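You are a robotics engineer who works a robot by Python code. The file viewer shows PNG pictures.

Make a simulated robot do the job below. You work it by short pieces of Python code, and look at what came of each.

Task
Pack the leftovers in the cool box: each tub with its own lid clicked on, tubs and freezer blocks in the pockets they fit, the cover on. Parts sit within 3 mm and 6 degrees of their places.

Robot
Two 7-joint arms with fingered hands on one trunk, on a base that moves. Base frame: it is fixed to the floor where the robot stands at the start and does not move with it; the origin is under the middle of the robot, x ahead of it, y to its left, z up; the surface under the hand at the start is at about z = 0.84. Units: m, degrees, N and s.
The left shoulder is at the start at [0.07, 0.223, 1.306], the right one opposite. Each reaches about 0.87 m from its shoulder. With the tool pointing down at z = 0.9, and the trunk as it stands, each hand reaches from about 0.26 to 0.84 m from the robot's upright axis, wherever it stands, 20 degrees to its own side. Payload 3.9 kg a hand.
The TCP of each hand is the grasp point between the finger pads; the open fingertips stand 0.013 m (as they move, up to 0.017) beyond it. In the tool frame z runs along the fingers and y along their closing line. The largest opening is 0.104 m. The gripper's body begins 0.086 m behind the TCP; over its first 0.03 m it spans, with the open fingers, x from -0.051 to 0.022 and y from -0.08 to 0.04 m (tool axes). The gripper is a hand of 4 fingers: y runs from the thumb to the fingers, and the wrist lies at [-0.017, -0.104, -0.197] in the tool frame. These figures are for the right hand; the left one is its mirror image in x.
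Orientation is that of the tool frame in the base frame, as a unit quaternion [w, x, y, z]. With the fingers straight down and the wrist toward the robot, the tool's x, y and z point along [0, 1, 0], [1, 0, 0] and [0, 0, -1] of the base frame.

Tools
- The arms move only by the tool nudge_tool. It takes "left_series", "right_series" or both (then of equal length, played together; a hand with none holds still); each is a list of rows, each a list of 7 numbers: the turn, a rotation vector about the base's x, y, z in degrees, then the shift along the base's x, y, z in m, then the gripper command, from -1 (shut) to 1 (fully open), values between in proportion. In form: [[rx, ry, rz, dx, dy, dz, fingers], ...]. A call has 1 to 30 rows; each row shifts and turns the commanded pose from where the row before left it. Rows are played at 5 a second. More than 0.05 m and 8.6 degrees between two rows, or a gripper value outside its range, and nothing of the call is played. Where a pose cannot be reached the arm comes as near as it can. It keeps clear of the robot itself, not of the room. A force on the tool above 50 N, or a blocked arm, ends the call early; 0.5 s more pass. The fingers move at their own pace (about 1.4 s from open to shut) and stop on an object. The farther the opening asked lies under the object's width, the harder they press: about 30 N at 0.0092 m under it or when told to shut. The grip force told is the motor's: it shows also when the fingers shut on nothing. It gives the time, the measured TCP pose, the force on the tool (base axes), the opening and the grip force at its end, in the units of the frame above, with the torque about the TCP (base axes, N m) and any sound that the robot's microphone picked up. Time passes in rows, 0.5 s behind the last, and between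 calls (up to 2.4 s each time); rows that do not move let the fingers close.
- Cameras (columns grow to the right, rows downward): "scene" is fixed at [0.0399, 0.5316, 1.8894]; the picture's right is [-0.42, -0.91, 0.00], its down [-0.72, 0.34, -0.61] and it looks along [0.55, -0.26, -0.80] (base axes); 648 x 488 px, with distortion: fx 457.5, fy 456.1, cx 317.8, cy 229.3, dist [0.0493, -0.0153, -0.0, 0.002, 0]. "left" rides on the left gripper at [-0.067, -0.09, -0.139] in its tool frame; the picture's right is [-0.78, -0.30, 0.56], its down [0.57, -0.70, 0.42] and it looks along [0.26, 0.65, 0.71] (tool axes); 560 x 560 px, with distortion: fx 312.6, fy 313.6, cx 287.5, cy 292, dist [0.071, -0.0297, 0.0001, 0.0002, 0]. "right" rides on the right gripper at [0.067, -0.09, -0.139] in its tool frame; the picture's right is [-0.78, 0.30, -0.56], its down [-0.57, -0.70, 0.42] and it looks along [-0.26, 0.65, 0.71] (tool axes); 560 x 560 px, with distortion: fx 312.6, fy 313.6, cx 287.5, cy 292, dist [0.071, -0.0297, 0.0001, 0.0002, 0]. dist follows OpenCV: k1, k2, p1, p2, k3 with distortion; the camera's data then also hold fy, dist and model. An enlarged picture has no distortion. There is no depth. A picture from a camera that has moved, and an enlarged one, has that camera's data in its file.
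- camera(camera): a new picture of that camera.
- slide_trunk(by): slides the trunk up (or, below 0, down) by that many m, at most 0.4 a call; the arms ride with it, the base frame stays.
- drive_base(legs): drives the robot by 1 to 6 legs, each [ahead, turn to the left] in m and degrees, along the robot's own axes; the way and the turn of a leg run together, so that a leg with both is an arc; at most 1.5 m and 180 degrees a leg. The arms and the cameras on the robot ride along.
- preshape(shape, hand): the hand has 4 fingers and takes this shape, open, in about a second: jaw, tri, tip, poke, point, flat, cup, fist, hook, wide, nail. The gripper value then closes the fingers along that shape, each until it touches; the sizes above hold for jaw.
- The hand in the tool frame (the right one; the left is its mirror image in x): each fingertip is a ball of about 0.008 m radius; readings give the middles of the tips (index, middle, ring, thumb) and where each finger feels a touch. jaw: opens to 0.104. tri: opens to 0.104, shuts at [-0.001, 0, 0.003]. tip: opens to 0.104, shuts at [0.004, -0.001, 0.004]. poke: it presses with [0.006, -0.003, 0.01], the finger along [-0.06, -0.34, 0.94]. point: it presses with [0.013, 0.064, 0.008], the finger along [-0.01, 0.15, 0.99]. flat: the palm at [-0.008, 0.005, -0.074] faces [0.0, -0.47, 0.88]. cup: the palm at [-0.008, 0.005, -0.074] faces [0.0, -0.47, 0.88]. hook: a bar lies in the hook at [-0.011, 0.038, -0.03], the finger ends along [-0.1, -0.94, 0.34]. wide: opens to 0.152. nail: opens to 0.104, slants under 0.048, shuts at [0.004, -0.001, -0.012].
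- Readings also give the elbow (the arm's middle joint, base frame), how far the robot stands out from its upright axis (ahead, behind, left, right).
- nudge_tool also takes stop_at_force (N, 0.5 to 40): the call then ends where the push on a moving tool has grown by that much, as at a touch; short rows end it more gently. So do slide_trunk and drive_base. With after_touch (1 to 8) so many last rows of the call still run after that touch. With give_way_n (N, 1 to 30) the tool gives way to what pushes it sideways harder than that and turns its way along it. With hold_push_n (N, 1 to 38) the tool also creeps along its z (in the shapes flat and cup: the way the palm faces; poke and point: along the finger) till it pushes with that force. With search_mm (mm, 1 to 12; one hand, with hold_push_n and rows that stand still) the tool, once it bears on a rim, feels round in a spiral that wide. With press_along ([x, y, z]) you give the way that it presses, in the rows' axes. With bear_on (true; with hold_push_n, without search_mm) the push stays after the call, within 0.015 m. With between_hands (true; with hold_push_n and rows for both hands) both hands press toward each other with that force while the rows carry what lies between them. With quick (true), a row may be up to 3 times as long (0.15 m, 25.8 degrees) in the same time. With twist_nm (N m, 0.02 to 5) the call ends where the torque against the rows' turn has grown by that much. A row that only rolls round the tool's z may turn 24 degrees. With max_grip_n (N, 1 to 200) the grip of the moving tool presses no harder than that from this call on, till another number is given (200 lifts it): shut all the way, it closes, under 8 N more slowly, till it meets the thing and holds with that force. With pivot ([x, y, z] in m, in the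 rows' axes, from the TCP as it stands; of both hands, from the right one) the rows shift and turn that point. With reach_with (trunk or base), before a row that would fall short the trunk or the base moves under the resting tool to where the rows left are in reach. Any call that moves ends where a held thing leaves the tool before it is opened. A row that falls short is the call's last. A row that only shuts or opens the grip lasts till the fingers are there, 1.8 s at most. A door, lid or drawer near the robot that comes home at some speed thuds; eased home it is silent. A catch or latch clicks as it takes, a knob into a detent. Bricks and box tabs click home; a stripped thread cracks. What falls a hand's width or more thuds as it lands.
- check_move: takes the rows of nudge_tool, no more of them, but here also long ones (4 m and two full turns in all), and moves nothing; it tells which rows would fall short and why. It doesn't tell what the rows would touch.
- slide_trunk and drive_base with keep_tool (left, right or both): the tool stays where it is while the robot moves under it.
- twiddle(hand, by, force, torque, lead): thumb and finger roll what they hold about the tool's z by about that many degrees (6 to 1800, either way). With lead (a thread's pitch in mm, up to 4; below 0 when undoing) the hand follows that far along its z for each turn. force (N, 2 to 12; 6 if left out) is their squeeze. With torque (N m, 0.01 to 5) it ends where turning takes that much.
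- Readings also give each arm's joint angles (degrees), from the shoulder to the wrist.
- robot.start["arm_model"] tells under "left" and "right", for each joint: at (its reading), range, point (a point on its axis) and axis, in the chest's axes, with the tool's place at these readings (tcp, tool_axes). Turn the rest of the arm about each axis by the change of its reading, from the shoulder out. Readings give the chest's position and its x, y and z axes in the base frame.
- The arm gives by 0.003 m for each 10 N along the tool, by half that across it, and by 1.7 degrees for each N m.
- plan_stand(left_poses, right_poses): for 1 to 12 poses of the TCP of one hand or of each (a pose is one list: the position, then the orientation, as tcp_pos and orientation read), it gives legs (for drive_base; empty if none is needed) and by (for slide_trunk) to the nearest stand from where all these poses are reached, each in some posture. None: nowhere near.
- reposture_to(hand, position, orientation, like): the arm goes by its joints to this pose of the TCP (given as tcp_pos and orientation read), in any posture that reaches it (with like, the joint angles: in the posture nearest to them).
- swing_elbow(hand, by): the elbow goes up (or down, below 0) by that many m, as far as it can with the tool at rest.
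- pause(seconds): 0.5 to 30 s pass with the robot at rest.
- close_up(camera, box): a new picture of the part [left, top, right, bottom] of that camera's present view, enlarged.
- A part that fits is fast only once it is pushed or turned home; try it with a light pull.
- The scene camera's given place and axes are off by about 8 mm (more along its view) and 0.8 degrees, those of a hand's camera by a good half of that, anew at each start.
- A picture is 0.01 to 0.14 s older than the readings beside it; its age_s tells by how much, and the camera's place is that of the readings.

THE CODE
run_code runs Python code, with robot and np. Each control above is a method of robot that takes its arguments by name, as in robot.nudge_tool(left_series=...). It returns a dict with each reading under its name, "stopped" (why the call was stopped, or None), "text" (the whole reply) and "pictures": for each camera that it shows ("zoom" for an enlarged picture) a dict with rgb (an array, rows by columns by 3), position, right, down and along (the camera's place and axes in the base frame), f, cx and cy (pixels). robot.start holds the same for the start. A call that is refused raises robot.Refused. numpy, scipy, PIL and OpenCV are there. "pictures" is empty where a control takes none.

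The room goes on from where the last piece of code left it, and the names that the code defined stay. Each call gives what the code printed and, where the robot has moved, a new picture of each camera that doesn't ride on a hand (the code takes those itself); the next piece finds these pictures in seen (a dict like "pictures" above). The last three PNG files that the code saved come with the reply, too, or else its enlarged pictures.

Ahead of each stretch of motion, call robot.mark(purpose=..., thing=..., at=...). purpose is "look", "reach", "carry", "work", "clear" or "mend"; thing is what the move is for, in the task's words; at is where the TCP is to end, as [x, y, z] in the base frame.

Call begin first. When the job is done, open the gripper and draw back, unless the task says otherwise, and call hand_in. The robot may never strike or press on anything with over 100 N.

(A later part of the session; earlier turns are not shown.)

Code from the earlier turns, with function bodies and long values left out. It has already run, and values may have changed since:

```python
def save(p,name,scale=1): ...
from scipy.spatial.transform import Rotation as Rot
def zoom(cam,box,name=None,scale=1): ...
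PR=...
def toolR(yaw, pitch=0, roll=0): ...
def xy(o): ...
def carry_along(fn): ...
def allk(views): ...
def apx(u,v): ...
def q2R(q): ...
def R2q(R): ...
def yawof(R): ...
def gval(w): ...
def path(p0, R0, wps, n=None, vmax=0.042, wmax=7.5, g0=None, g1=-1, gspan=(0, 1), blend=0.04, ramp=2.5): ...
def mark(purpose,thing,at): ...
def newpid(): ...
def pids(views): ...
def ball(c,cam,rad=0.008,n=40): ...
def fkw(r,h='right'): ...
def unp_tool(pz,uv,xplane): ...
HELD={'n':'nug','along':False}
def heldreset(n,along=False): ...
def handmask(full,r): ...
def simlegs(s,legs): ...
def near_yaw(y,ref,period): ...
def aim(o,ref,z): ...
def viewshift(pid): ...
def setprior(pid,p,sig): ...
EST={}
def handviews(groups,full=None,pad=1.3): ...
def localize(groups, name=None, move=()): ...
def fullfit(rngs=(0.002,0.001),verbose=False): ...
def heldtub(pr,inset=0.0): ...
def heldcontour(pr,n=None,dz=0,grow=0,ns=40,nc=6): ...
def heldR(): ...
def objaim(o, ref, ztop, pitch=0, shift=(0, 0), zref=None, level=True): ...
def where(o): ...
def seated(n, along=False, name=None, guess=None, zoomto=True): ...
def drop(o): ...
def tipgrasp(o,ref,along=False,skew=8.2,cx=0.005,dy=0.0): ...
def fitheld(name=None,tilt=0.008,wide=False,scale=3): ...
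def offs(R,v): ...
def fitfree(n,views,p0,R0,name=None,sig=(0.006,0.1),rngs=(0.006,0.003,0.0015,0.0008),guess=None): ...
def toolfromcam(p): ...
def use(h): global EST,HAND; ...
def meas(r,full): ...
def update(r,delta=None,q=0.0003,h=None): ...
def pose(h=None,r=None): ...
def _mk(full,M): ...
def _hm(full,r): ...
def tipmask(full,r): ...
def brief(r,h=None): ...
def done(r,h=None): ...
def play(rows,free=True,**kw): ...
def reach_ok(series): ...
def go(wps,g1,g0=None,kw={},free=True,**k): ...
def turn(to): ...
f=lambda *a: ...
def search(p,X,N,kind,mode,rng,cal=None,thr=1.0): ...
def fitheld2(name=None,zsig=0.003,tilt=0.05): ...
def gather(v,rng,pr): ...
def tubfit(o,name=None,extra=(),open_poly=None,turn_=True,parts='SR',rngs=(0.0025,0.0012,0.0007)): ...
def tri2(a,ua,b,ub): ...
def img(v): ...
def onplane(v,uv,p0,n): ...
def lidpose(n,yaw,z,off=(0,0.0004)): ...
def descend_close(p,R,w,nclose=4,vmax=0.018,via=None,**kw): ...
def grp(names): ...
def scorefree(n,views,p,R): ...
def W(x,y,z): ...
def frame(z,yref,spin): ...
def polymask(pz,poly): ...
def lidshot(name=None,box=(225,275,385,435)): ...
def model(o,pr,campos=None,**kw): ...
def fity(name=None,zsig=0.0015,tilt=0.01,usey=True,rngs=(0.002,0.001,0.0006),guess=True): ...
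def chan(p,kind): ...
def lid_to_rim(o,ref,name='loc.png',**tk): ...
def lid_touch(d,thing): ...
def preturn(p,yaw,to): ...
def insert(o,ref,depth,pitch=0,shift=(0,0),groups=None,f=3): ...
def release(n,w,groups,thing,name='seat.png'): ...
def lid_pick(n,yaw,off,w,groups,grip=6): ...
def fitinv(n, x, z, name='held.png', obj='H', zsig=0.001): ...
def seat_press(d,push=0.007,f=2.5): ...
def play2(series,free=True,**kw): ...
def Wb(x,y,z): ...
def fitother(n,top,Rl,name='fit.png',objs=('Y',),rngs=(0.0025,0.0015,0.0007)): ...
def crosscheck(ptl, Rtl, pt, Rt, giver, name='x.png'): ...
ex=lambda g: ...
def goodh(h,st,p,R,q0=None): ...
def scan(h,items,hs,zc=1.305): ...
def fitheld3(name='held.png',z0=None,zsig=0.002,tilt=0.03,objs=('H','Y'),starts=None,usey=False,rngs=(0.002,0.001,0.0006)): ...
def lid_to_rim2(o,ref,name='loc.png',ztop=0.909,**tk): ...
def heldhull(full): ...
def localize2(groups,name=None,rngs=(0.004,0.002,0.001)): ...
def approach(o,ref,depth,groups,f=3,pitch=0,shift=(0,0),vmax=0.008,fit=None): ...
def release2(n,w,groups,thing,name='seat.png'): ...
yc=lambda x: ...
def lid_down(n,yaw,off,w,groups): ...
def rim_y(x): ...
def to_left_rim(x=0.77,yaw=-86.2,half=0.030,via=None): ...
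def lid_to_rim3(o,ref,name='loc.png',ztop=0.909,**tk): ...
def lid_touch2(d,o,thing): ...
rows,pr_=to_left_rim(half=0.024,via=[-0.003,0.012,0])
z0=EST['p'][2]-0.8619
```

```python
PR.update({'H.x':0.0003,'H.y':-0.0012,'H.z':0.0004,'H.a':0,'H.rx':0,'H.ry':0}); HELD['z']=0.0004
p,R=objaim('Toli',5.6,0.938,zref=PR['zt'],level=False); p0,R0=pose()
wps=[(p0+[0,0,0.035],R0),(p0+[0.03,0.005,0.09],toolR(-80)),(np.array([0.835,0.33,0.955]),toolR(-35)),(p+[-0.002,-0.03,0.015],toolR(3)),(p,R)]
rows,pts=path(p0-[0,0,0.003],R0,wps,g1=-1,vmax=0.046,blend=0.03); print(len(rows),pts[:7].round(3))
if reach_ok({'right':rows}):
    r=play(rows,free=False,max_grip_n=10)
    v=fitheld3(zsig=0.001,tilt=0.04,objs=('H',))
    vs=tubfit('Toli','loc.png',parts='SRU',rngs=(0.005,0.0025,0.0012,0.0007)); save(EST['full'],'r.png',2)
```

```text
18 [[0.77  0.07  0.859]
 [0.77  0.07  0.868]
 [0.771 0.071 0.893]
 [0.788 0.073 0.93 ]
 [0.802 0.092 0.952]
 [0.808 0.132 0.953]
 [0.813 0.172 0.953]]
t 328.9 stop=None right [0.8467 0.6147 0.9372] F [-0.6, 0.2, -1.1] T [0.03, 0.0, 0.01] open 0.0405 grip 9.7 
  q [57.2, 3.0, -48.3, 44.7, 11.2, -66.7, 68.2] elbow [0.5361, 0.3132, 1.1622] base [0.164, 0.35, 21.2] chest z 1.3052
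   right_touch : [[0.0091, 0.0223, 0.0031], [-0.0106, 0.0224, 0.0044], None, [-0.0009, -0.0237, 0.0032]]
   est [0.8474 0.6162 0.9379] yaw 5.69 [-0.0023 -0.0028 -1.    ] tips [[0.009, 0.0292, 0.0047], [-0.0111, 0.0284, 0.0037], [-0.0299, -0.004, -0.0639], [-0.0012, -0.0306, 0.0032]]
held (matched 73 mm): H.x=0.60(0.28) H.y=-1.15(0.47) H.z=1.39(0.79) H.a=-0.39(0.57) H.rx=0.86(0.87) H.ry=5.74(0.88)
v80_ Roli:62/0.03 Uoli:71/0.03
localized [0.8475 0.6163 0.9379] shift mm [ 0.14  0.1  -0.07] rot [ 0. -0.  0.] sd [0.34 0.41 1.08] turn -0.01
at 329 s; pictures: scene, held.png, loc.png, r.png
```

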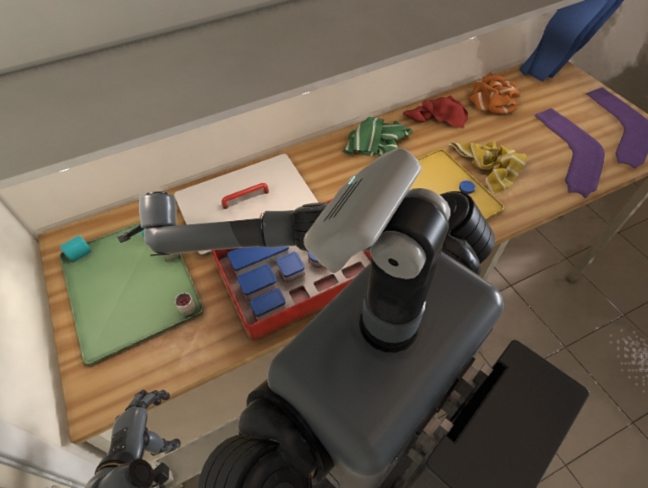

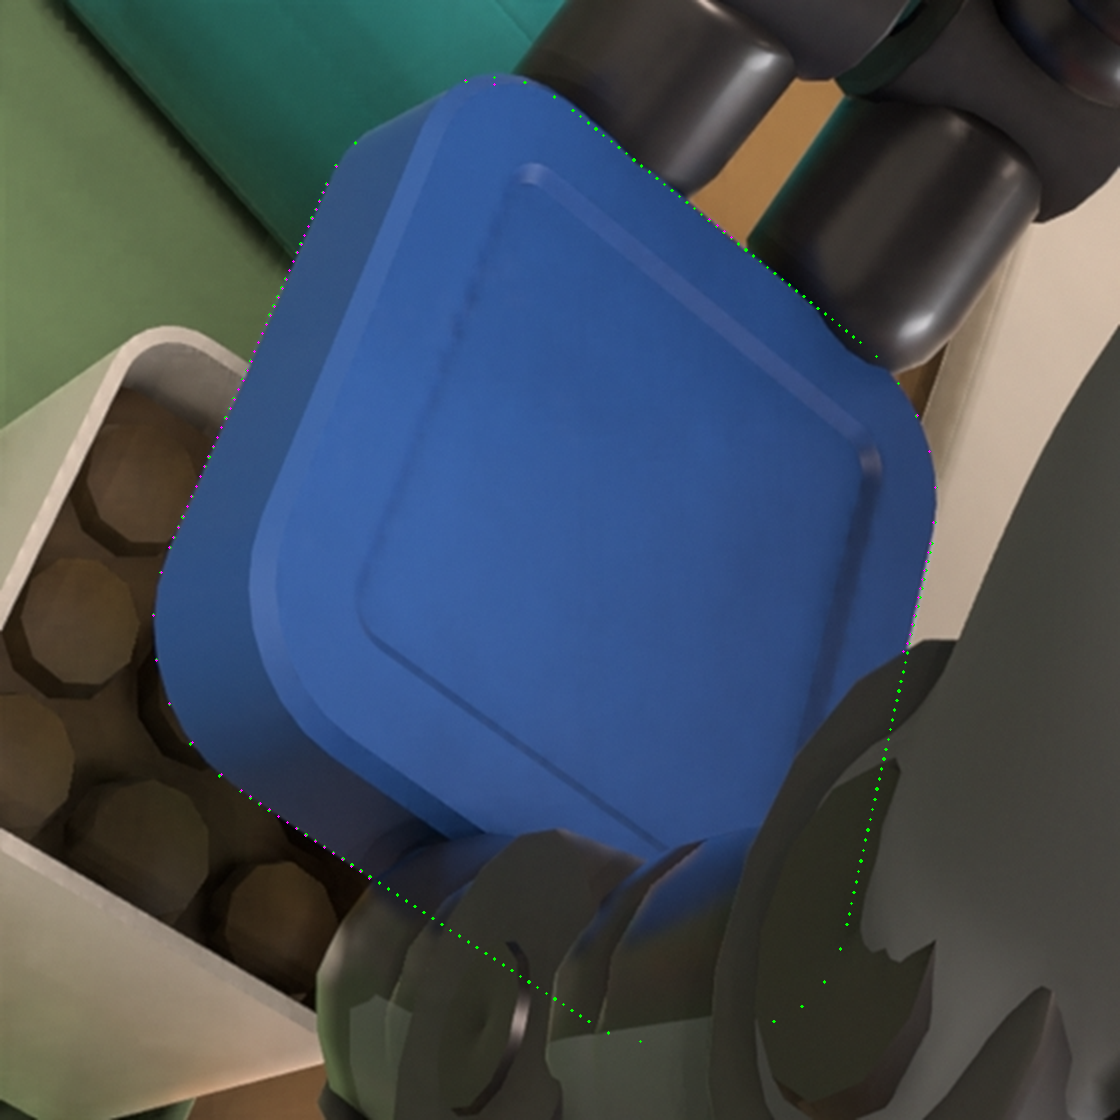

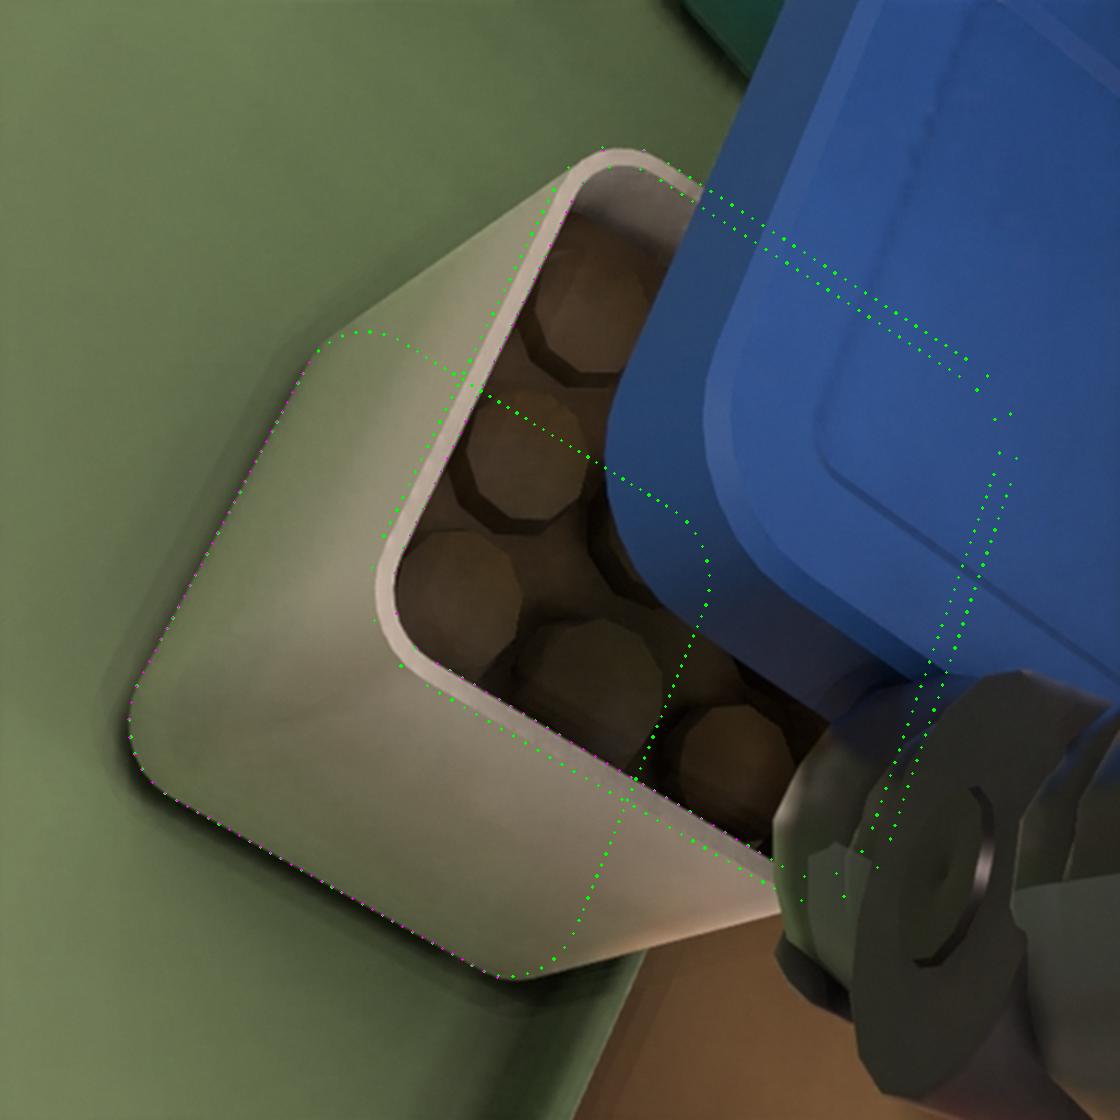

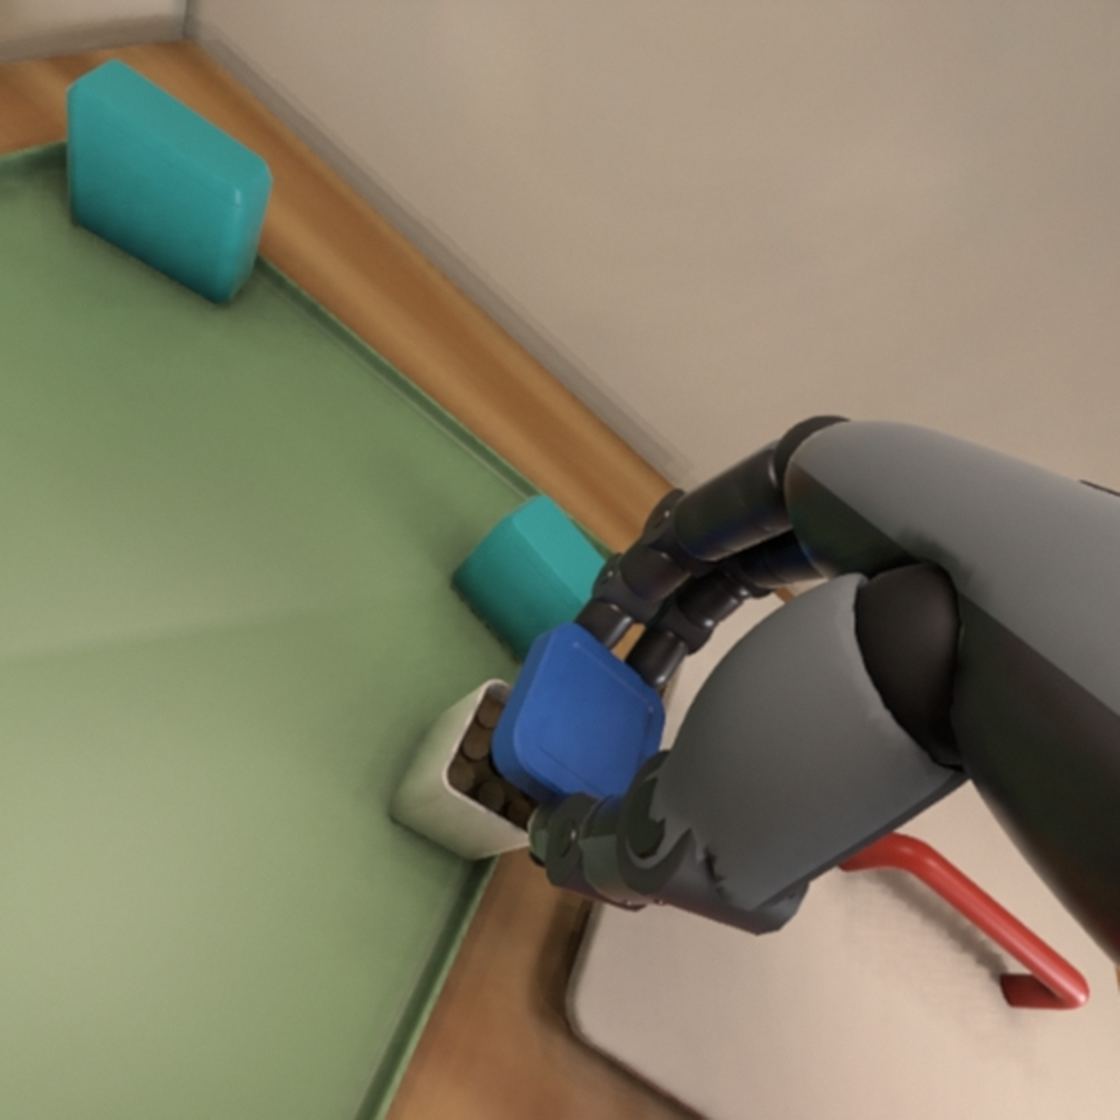

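```python
K2Y=dict(p=zoom('right',[20,20,160,160]),pid=vs[0]['pid']); K1Y=dict(p=zoom('right',[215,235,320,340]),pid=vs[0]['pid'])
HELD['z']=0.0014; v=fitheld3(zsig=0.001,tilt=0.15,objs=('H',),name=None)
def skirtaim(o,ref,ztop):
    p,R=objaim(o,ref,ztop,zref=PR['zt'],level=False); s=R@(heldR()[:,2]*PR['hl']*0.85); return p-[s[0],s[1],0],R
p,R=skirtaim('Toli',5.6,0.9105)
r=go([(p+[0,0,0.008],R),(p,R)],-1,vmax=0.02,blend=0.008)
vs=tubfit('Toli','loc.png',parts='U'); v=fitheld3(zsig=0.0007,tilt=0.15,objs=('H',))
p,R=skirtaim('Toli',5.6,0.9105); d=p-EST['p']; print('to go mm',(d*1000).round(2),np.degrees(Rot.from_matrix(R@EST['R'].T).as_rotvec()).round(2))
```

```text
held (matched 75 mm): H.x=0.58(0.30) H.y=-1.16(0.50) H.z=1.40(0.84) H.a=-0.34(0.58) H.rx=0.54(0.94) H.ry=6.24(0.95)
t 330.4 stop=None right [0.8491 0.6181 0.9097] F [0.5, 0.3, -0.9] T [-0.03, 0.02, -0.01] open 0.0405 grip 10.1 
  q [58.5, -0.3, -50.0, 35.9, 11.3, -61.1, 70.0] elbow [0.5284, 0.3281, 1.1639] base [0.164, 0.35, 21.2] chest z 1.3052
   right_touch : [[0.0091, 0.0222, 0.0037], [-0.0114, 0.0227, 0.0045], None, [0.0, -0.0237, 0.003]]
   reading minus reckoning mm [ 1.5  1.2 -1.9]
   est [0.8476 0.6182 0.9112] yaw 5.04 [-0.0062 -0.002  -1.    ] tips [[0.009, 0.0292, 0.0047], [-0.0111, 0.0284, 0.0037], [-0.0299, -0.004, -0.0639], [-0.0012, -0.0306, 0.0032]]
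v81_ Uoli:71/0.01
localized [0.8487 0.619  0.9114] shift mm [1.06 0.81 0.15] rot [-0.01  0.   -0.  ] sd [0.43 0.53 1.37] turn -0.02
held (matched 77 mm): H.x=0.56(0.23) H.y=-1.15(0.38) H.z=1.37(0.63) H.a=-0.38(0.57) H.rx=0.63(0.88) H.ry=6.18(0.82)
to go mm [-1.59 -1.21  0.5 ] [ 0.12 -0.36  0.15]
at 330 s; pictures: scene, loc.png, held.png
```

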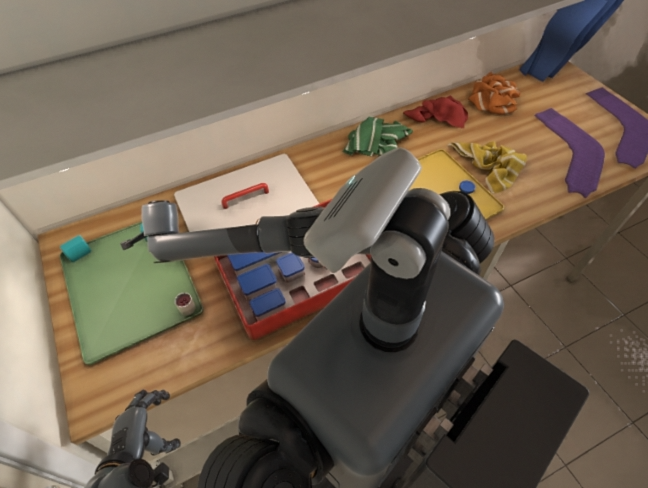

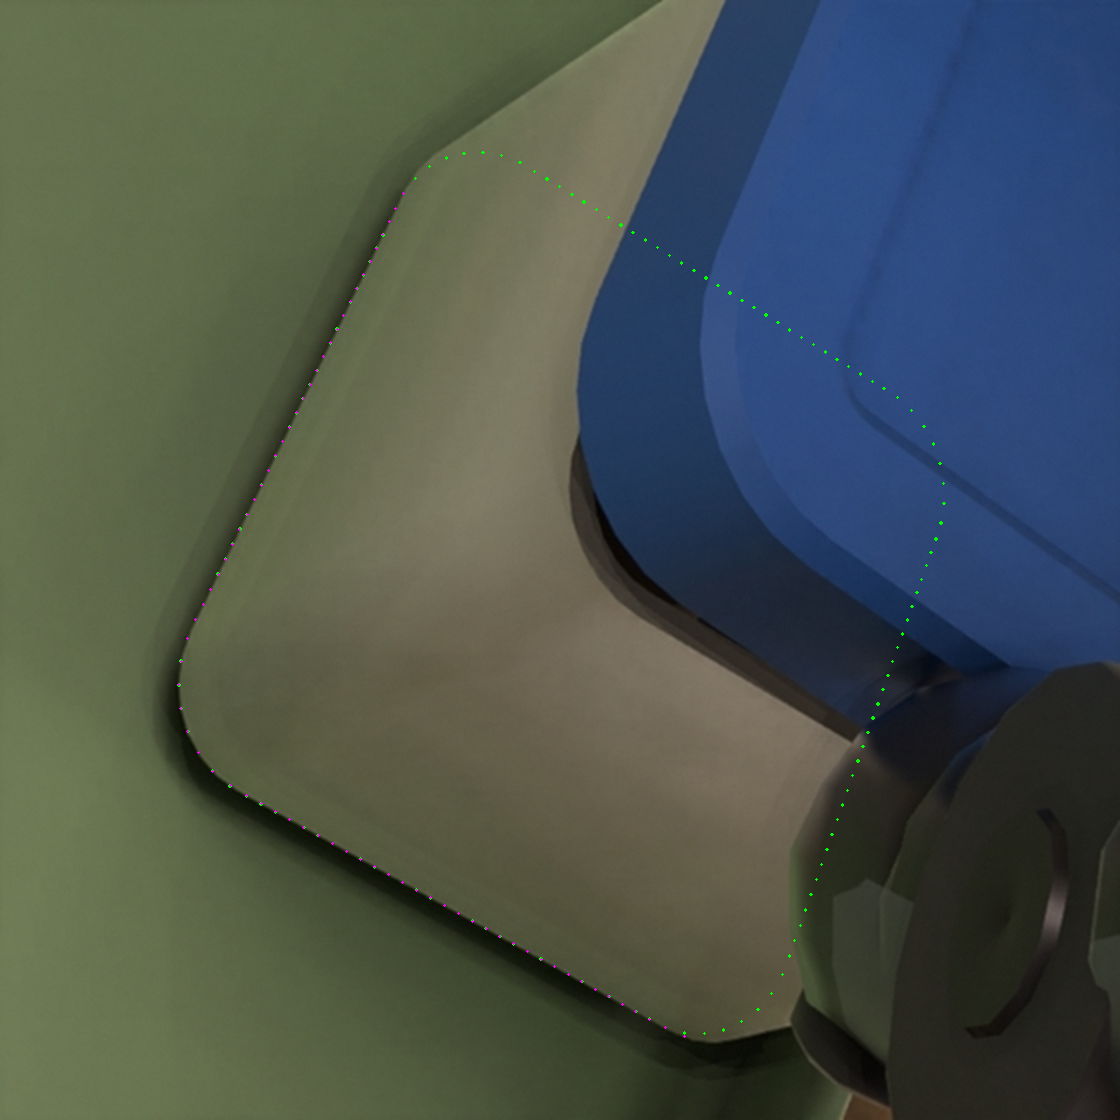

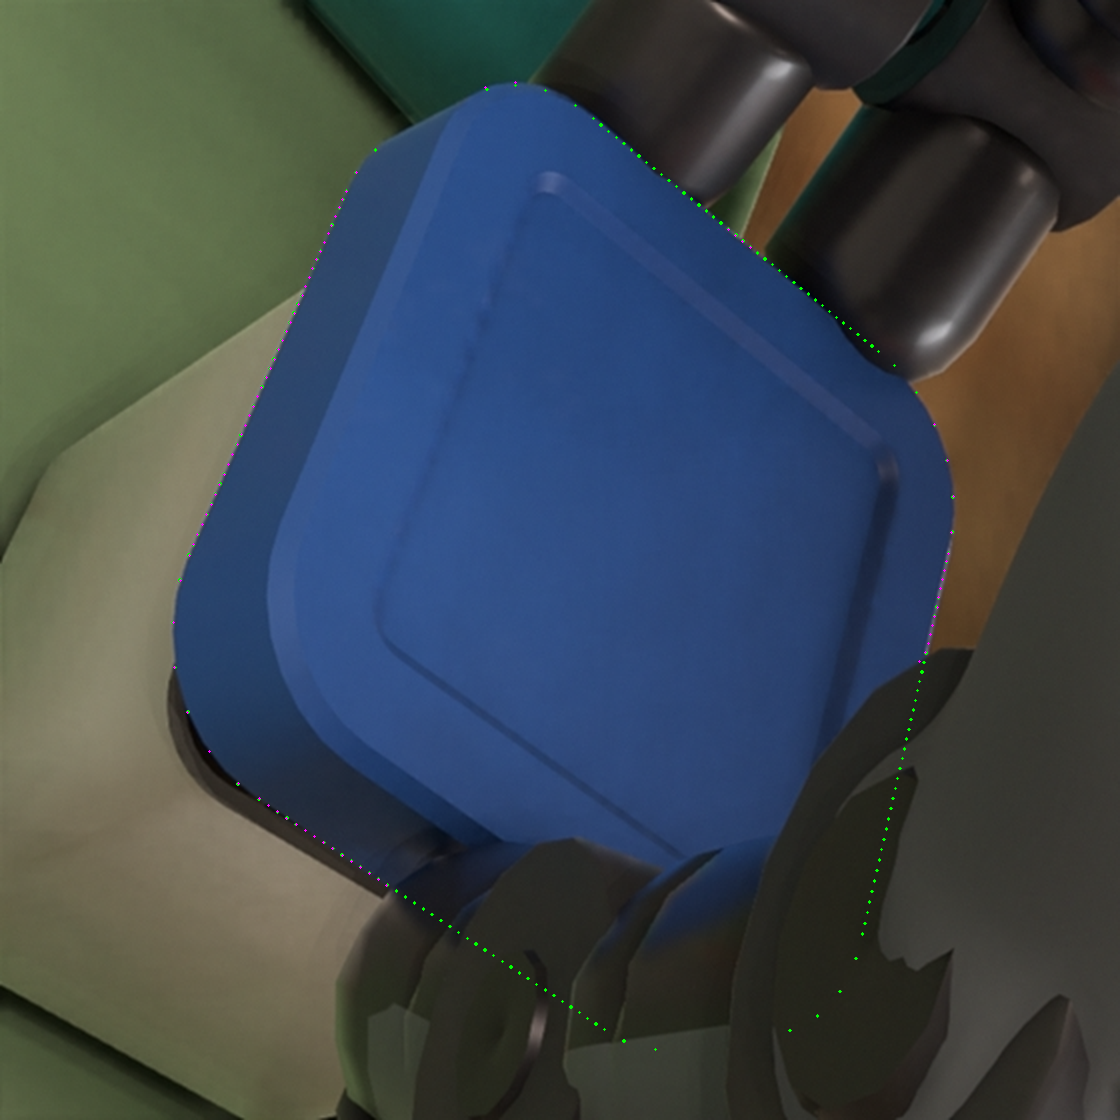

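```python
mark('work','lid of the olive tub',EST['p']+d-[0,0,0.012])
rows=[[0,0,0,d[0]*0.85,d[1]*0.85,-0.001,-1],[0,0,0,0,0,-0.003,-1],[0,0,0,0,0,-0.0025,-1],[0,0,0,0,0,-0.0025,-1]]+[[0,0,0,0,0,-0.0015,-1]]*5
r=play(rows,stop_at_force=3.5)
PR['H.ry']=0.03; HELD['z']=0.0005
v=fitheld3(zsig=0.001,tilt=0.1,objs=('H',),rngs=(0.003,0.0015,0.0007)); vs=tubfit('Toli','loc.png',parts='U',turn_=False)
print('lid top',(EST['p']+EST['R']@[PR['H.x'],PR['H.y'],PR['H.z']]).round(4),np.round(xy('Toli'),4),r.get('heard'))
```

```text
t 332.8 stop=stopped in row 9 (right hand): the force on the tool changed by as much as was asked; the commanded pose now lies on the row's line, as far along as the tool got right [0.8467 0.6181 0.8988] F [0.5, 0.1, 1.0] T [-0.03, -0.02, -0.03] open 0.041 grip 10.0 
  q [58.7, -1.6, -50.7, 32.9, 11.1, -59.1, 70.8] elbow [0.523, 0.3321, 1.1625] base [0.164, 0.35, 21.2] chest z 1.3051
   right_touch : [[0.0091, 0.0221, 0.0038], [-0.011, 0.0212, 0.0031], None, [0.0009, -0.0253, 0.003]]
   est [0.8464 0.6195 0.9002] yaw 5.03 [-0.0025 -0.0042 -1.    ] tips [[0.0089, 0.0275, 0.004], [-0.0106, 0.027, 0.0023], [-0.0299, -0.004, -0.0639], [0.0003, -0.0309, 0.0029]]
held (matched 74 mm): H.x=1.20(0.26) H.y=-1.76(0.48) H.z=0.34(0.80) H.a=0.91(0.58) H.rx=0.17(1.32) H.ry=0.50(1.28)
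v82_ Uoli:70/0.08
localized [0.847  0.6185 0.9007] shift mm [ 0.65 -0.98  0.49] rot [-0.   -0.01  0.01] sd [0.4  0.51 1.39] turn 0.00
lid top [0.8452 0.6196 0.9004] [0.8457 0.6191] None
at 333 s; pictures: scene, held.png, loc.png
```

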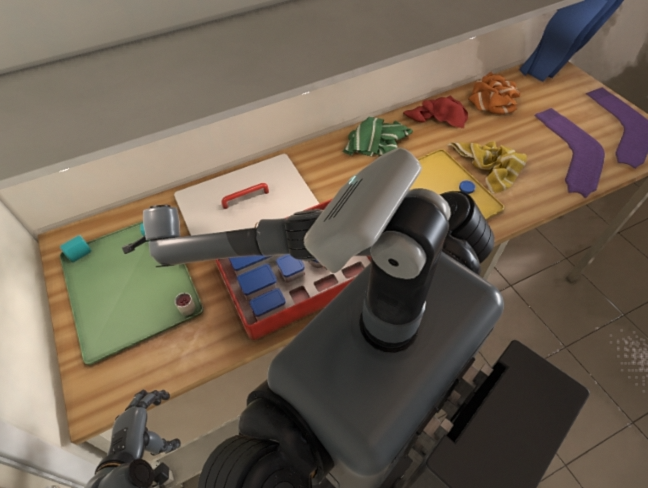

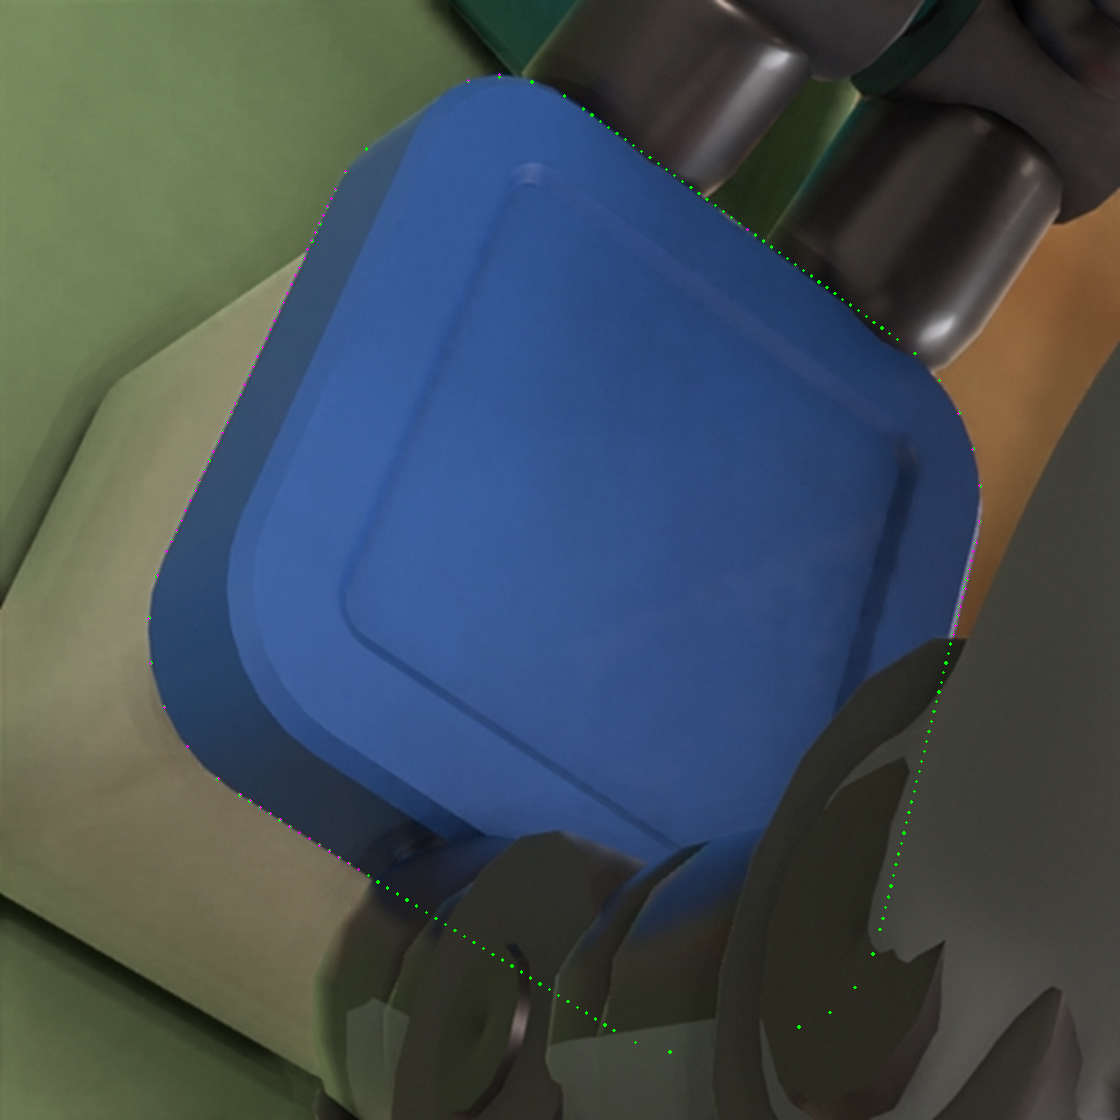

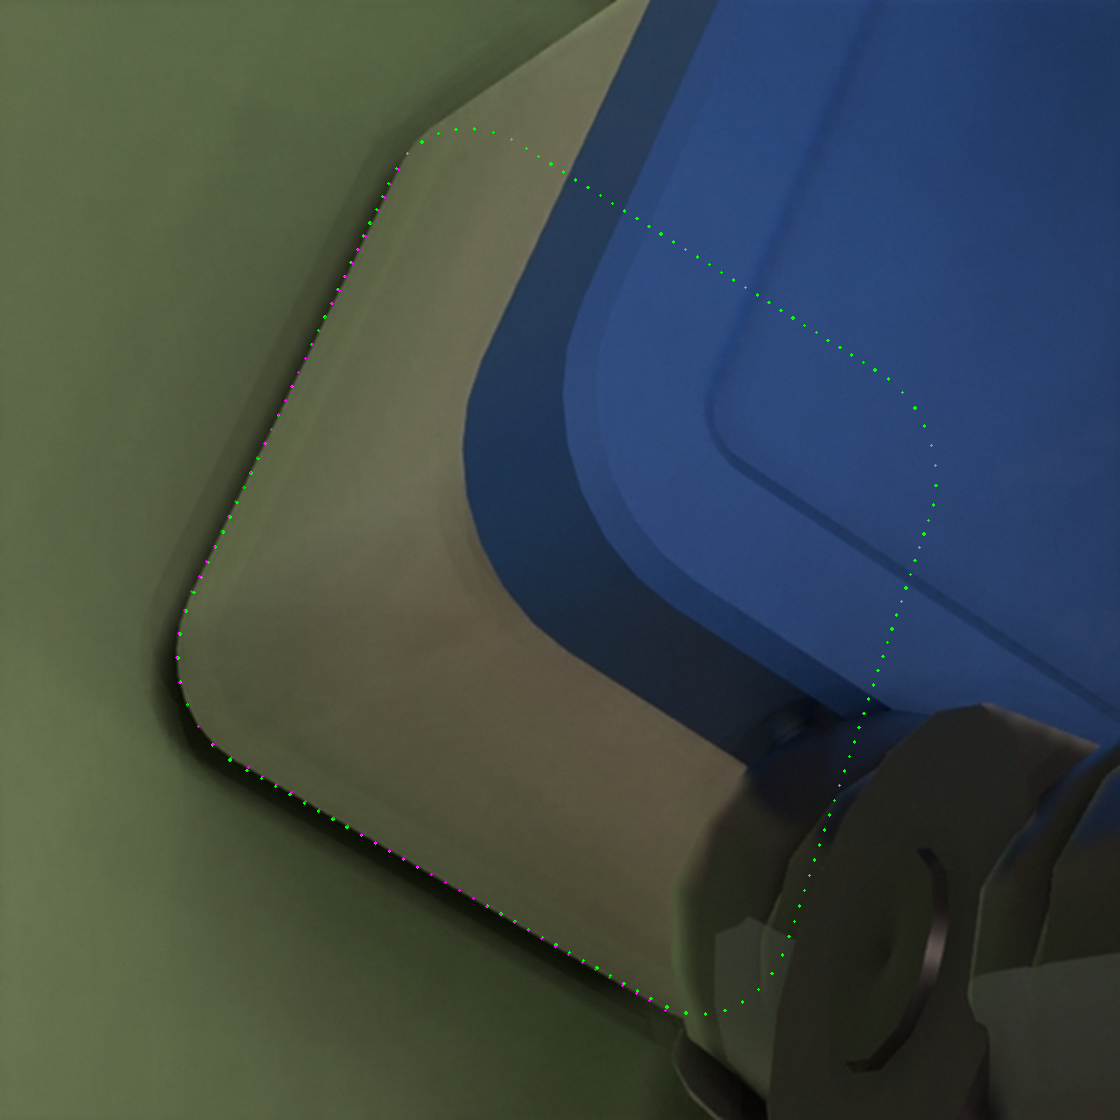

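```python
r=play([[0,0,0,0,0,0,-1]]*6,free=False,hold_push_n=18.5,max_grip_n=200)
print(r.get('heard'))
HELD['z']=-0.001
v=fitheld3(zsig=0.002,objs=('H',),rngs=(0.003,0.0015,0.0007))
```

```text
t 334.4 stop=None right [0.846  0.6188 0.895 ] F [0.3, -1.5, 17.4] T [-0.03, 0.0, -0.05] open 0.0368 grip 30.6 
  q [59.3, -2.7, -51.2, 30.0, 11.2, -56.8, 71.1] elbow [0.5214, 0.3382, 1.1693] base [0.164, 0.35, 21.2] chest z 1.3052
   right_mean force : [-0.19, -0.69, 12.49]
   right_touch : [[0.0092, 0.023, 0.0033], [-0.0111, 0.0225, 0.0024], None, [-0.0011, -0.0253, 0.0023]]
   heard : snap
   est [0.8461 0.6208 0.8957] yaw 5.39 [ 0.0055  0.0044 -1.    ] tips [[0.0086, 0.0252, 0.0032], [-0.0106, 0.027, 0.0023], [-0.0299, -0.004, -0.0639], [-0.001, -0.0301, 0.003]]
snap
held (matched 67 mm): H.x=0.35(0.36) H.y=-1.71(0.60) H.z=-1.70(1.07) H.a=-0.79(0.62) H.rx=-0.05(1.27) H.ry=-0.24(1.31)
at 334 s; pictures: scene, held.png
```

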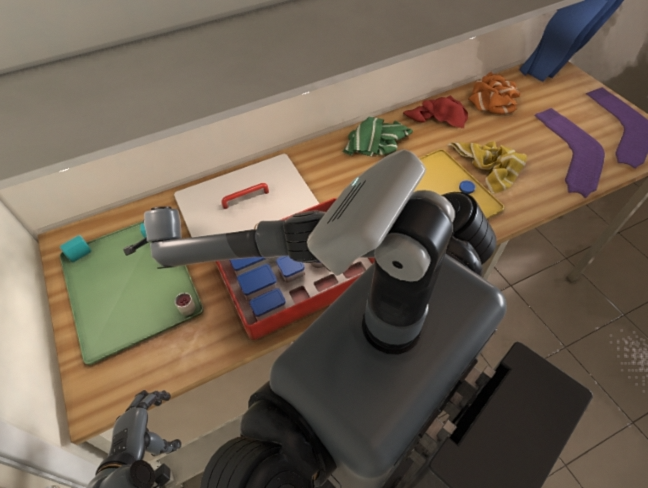

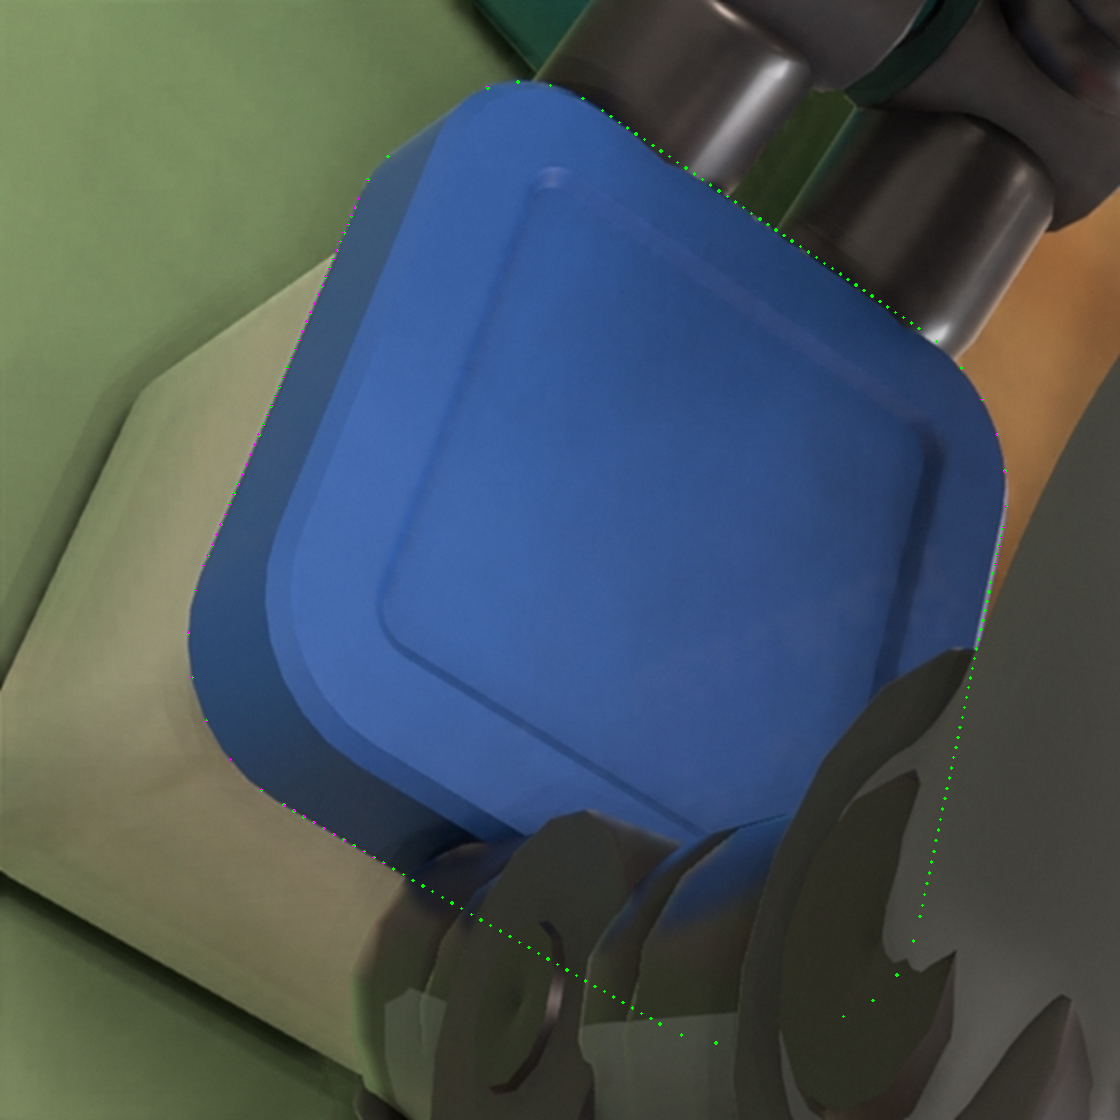

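```python
HELD.update(tub=True,z=-0.0012); PR.update({'H.x':0.0004,'H.y':-0.0015,'H.z':-0.0012,'H.a':-0.3,'H.rx':0,'H.ry':0})
p,R=objaim('Poli',1.6,0.940); p0,R0=pose()
wps=[(p0+[0,0,0.05],R0),(np.r_[p0[:2]+[-0.018,-0.017],0.987],R0),(np.r_[p[:2]+[0.016,0.015],0.987],R),(p+[0,0,0.022],R),(p,R)]
rows,pts=path(p0-[0,0,0.007],R0,wps,g1=-1,vmax=0.04,blend=0.025); print(len(rows),pts.round(3)[[3,4,5,-6,-5,-4,-3]])
mark('carry','olive tub',objaim('Poli',1.6,0.905)[0])
if reach_ok({'right':rows}):
    r=play(rows,free=False,max_grip_n=16)
    fitheld('held.png',tilt=0.05,scale=2)
    save(EST['full'],'r.png',2)
    G=[['Poli'],['Pb1'],['Pb2'],['Prs'],['Srs','Rrs','Urs']]
    vs=localize2(G,'loc.png'); where('Poli')
```

```text
15 [[0.841 0.616 0.956]
 [0.824 0.6   0.985]
 [0.796 0.573 0.987]
 [0.654 0.434 0.987]
 [0.625 0.407 0.987]
 [0.597 0.379 0.987]
 [0.576 0.359 0.968]]
t 337.7 stop=None right [0.5729 0.3507 0.9356] F [-0.2, -0.8, -1.2] T [0.02, 0.02, -0.05] open 0.0384 grip 15.8 
  q [-4.2, 41.2, -52.0, 136.1, -15.6, -92.9, 78.9] elbow [0.3744, 0.0053, 1.0743] base [0.164, 0.35, 21.2] chest z 1.3065
   right_touch : [[0.0095, 0.0205, 0.004], [-0.0111, 0.0223, 0.0042], None, [-0.0025, -0.0245, 0.0031]]
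   est [0.5725 0.3524 0.9364] yaw 1.24 [-0.0067 -0.0047 -1.    ] tips [[0.0089, 0.0263, 0.0032], [-0.0109, 0.0269, 0.0041], [-0.0299, -0.004, -0.0639], [-0.0021, -0.0309, 0.0038]]
held (outline matched 137 mm): H.x=0.46(0.15) H.y=-2.24(0.18) H.z=-0.75(0.34) H.a=-1.38(0.30) H.rx=0.74(0.21) H.ry=2.24(0.16)
v83_ Poli:48/0.11 Pb2:83/0.02 Srs:9/0.07 Rrs:7/0.18 Urs:15/0.18
localized [0.5722 0.353  0.9356] shift mm [-0.34  0.56 -0.81] rot [-0.01  0.02 -0.02] sd [0.26 0.27 0.12]
top [0.5699 0.3534 0.9363] bottom depth in pocket mm -21.3 axis offset at foam mm [-1.3  1.1] yaw off 1.00 lean [-1.2  1.9]
at 338 s; pictures: scene, held.png, r.png, loc.png
```

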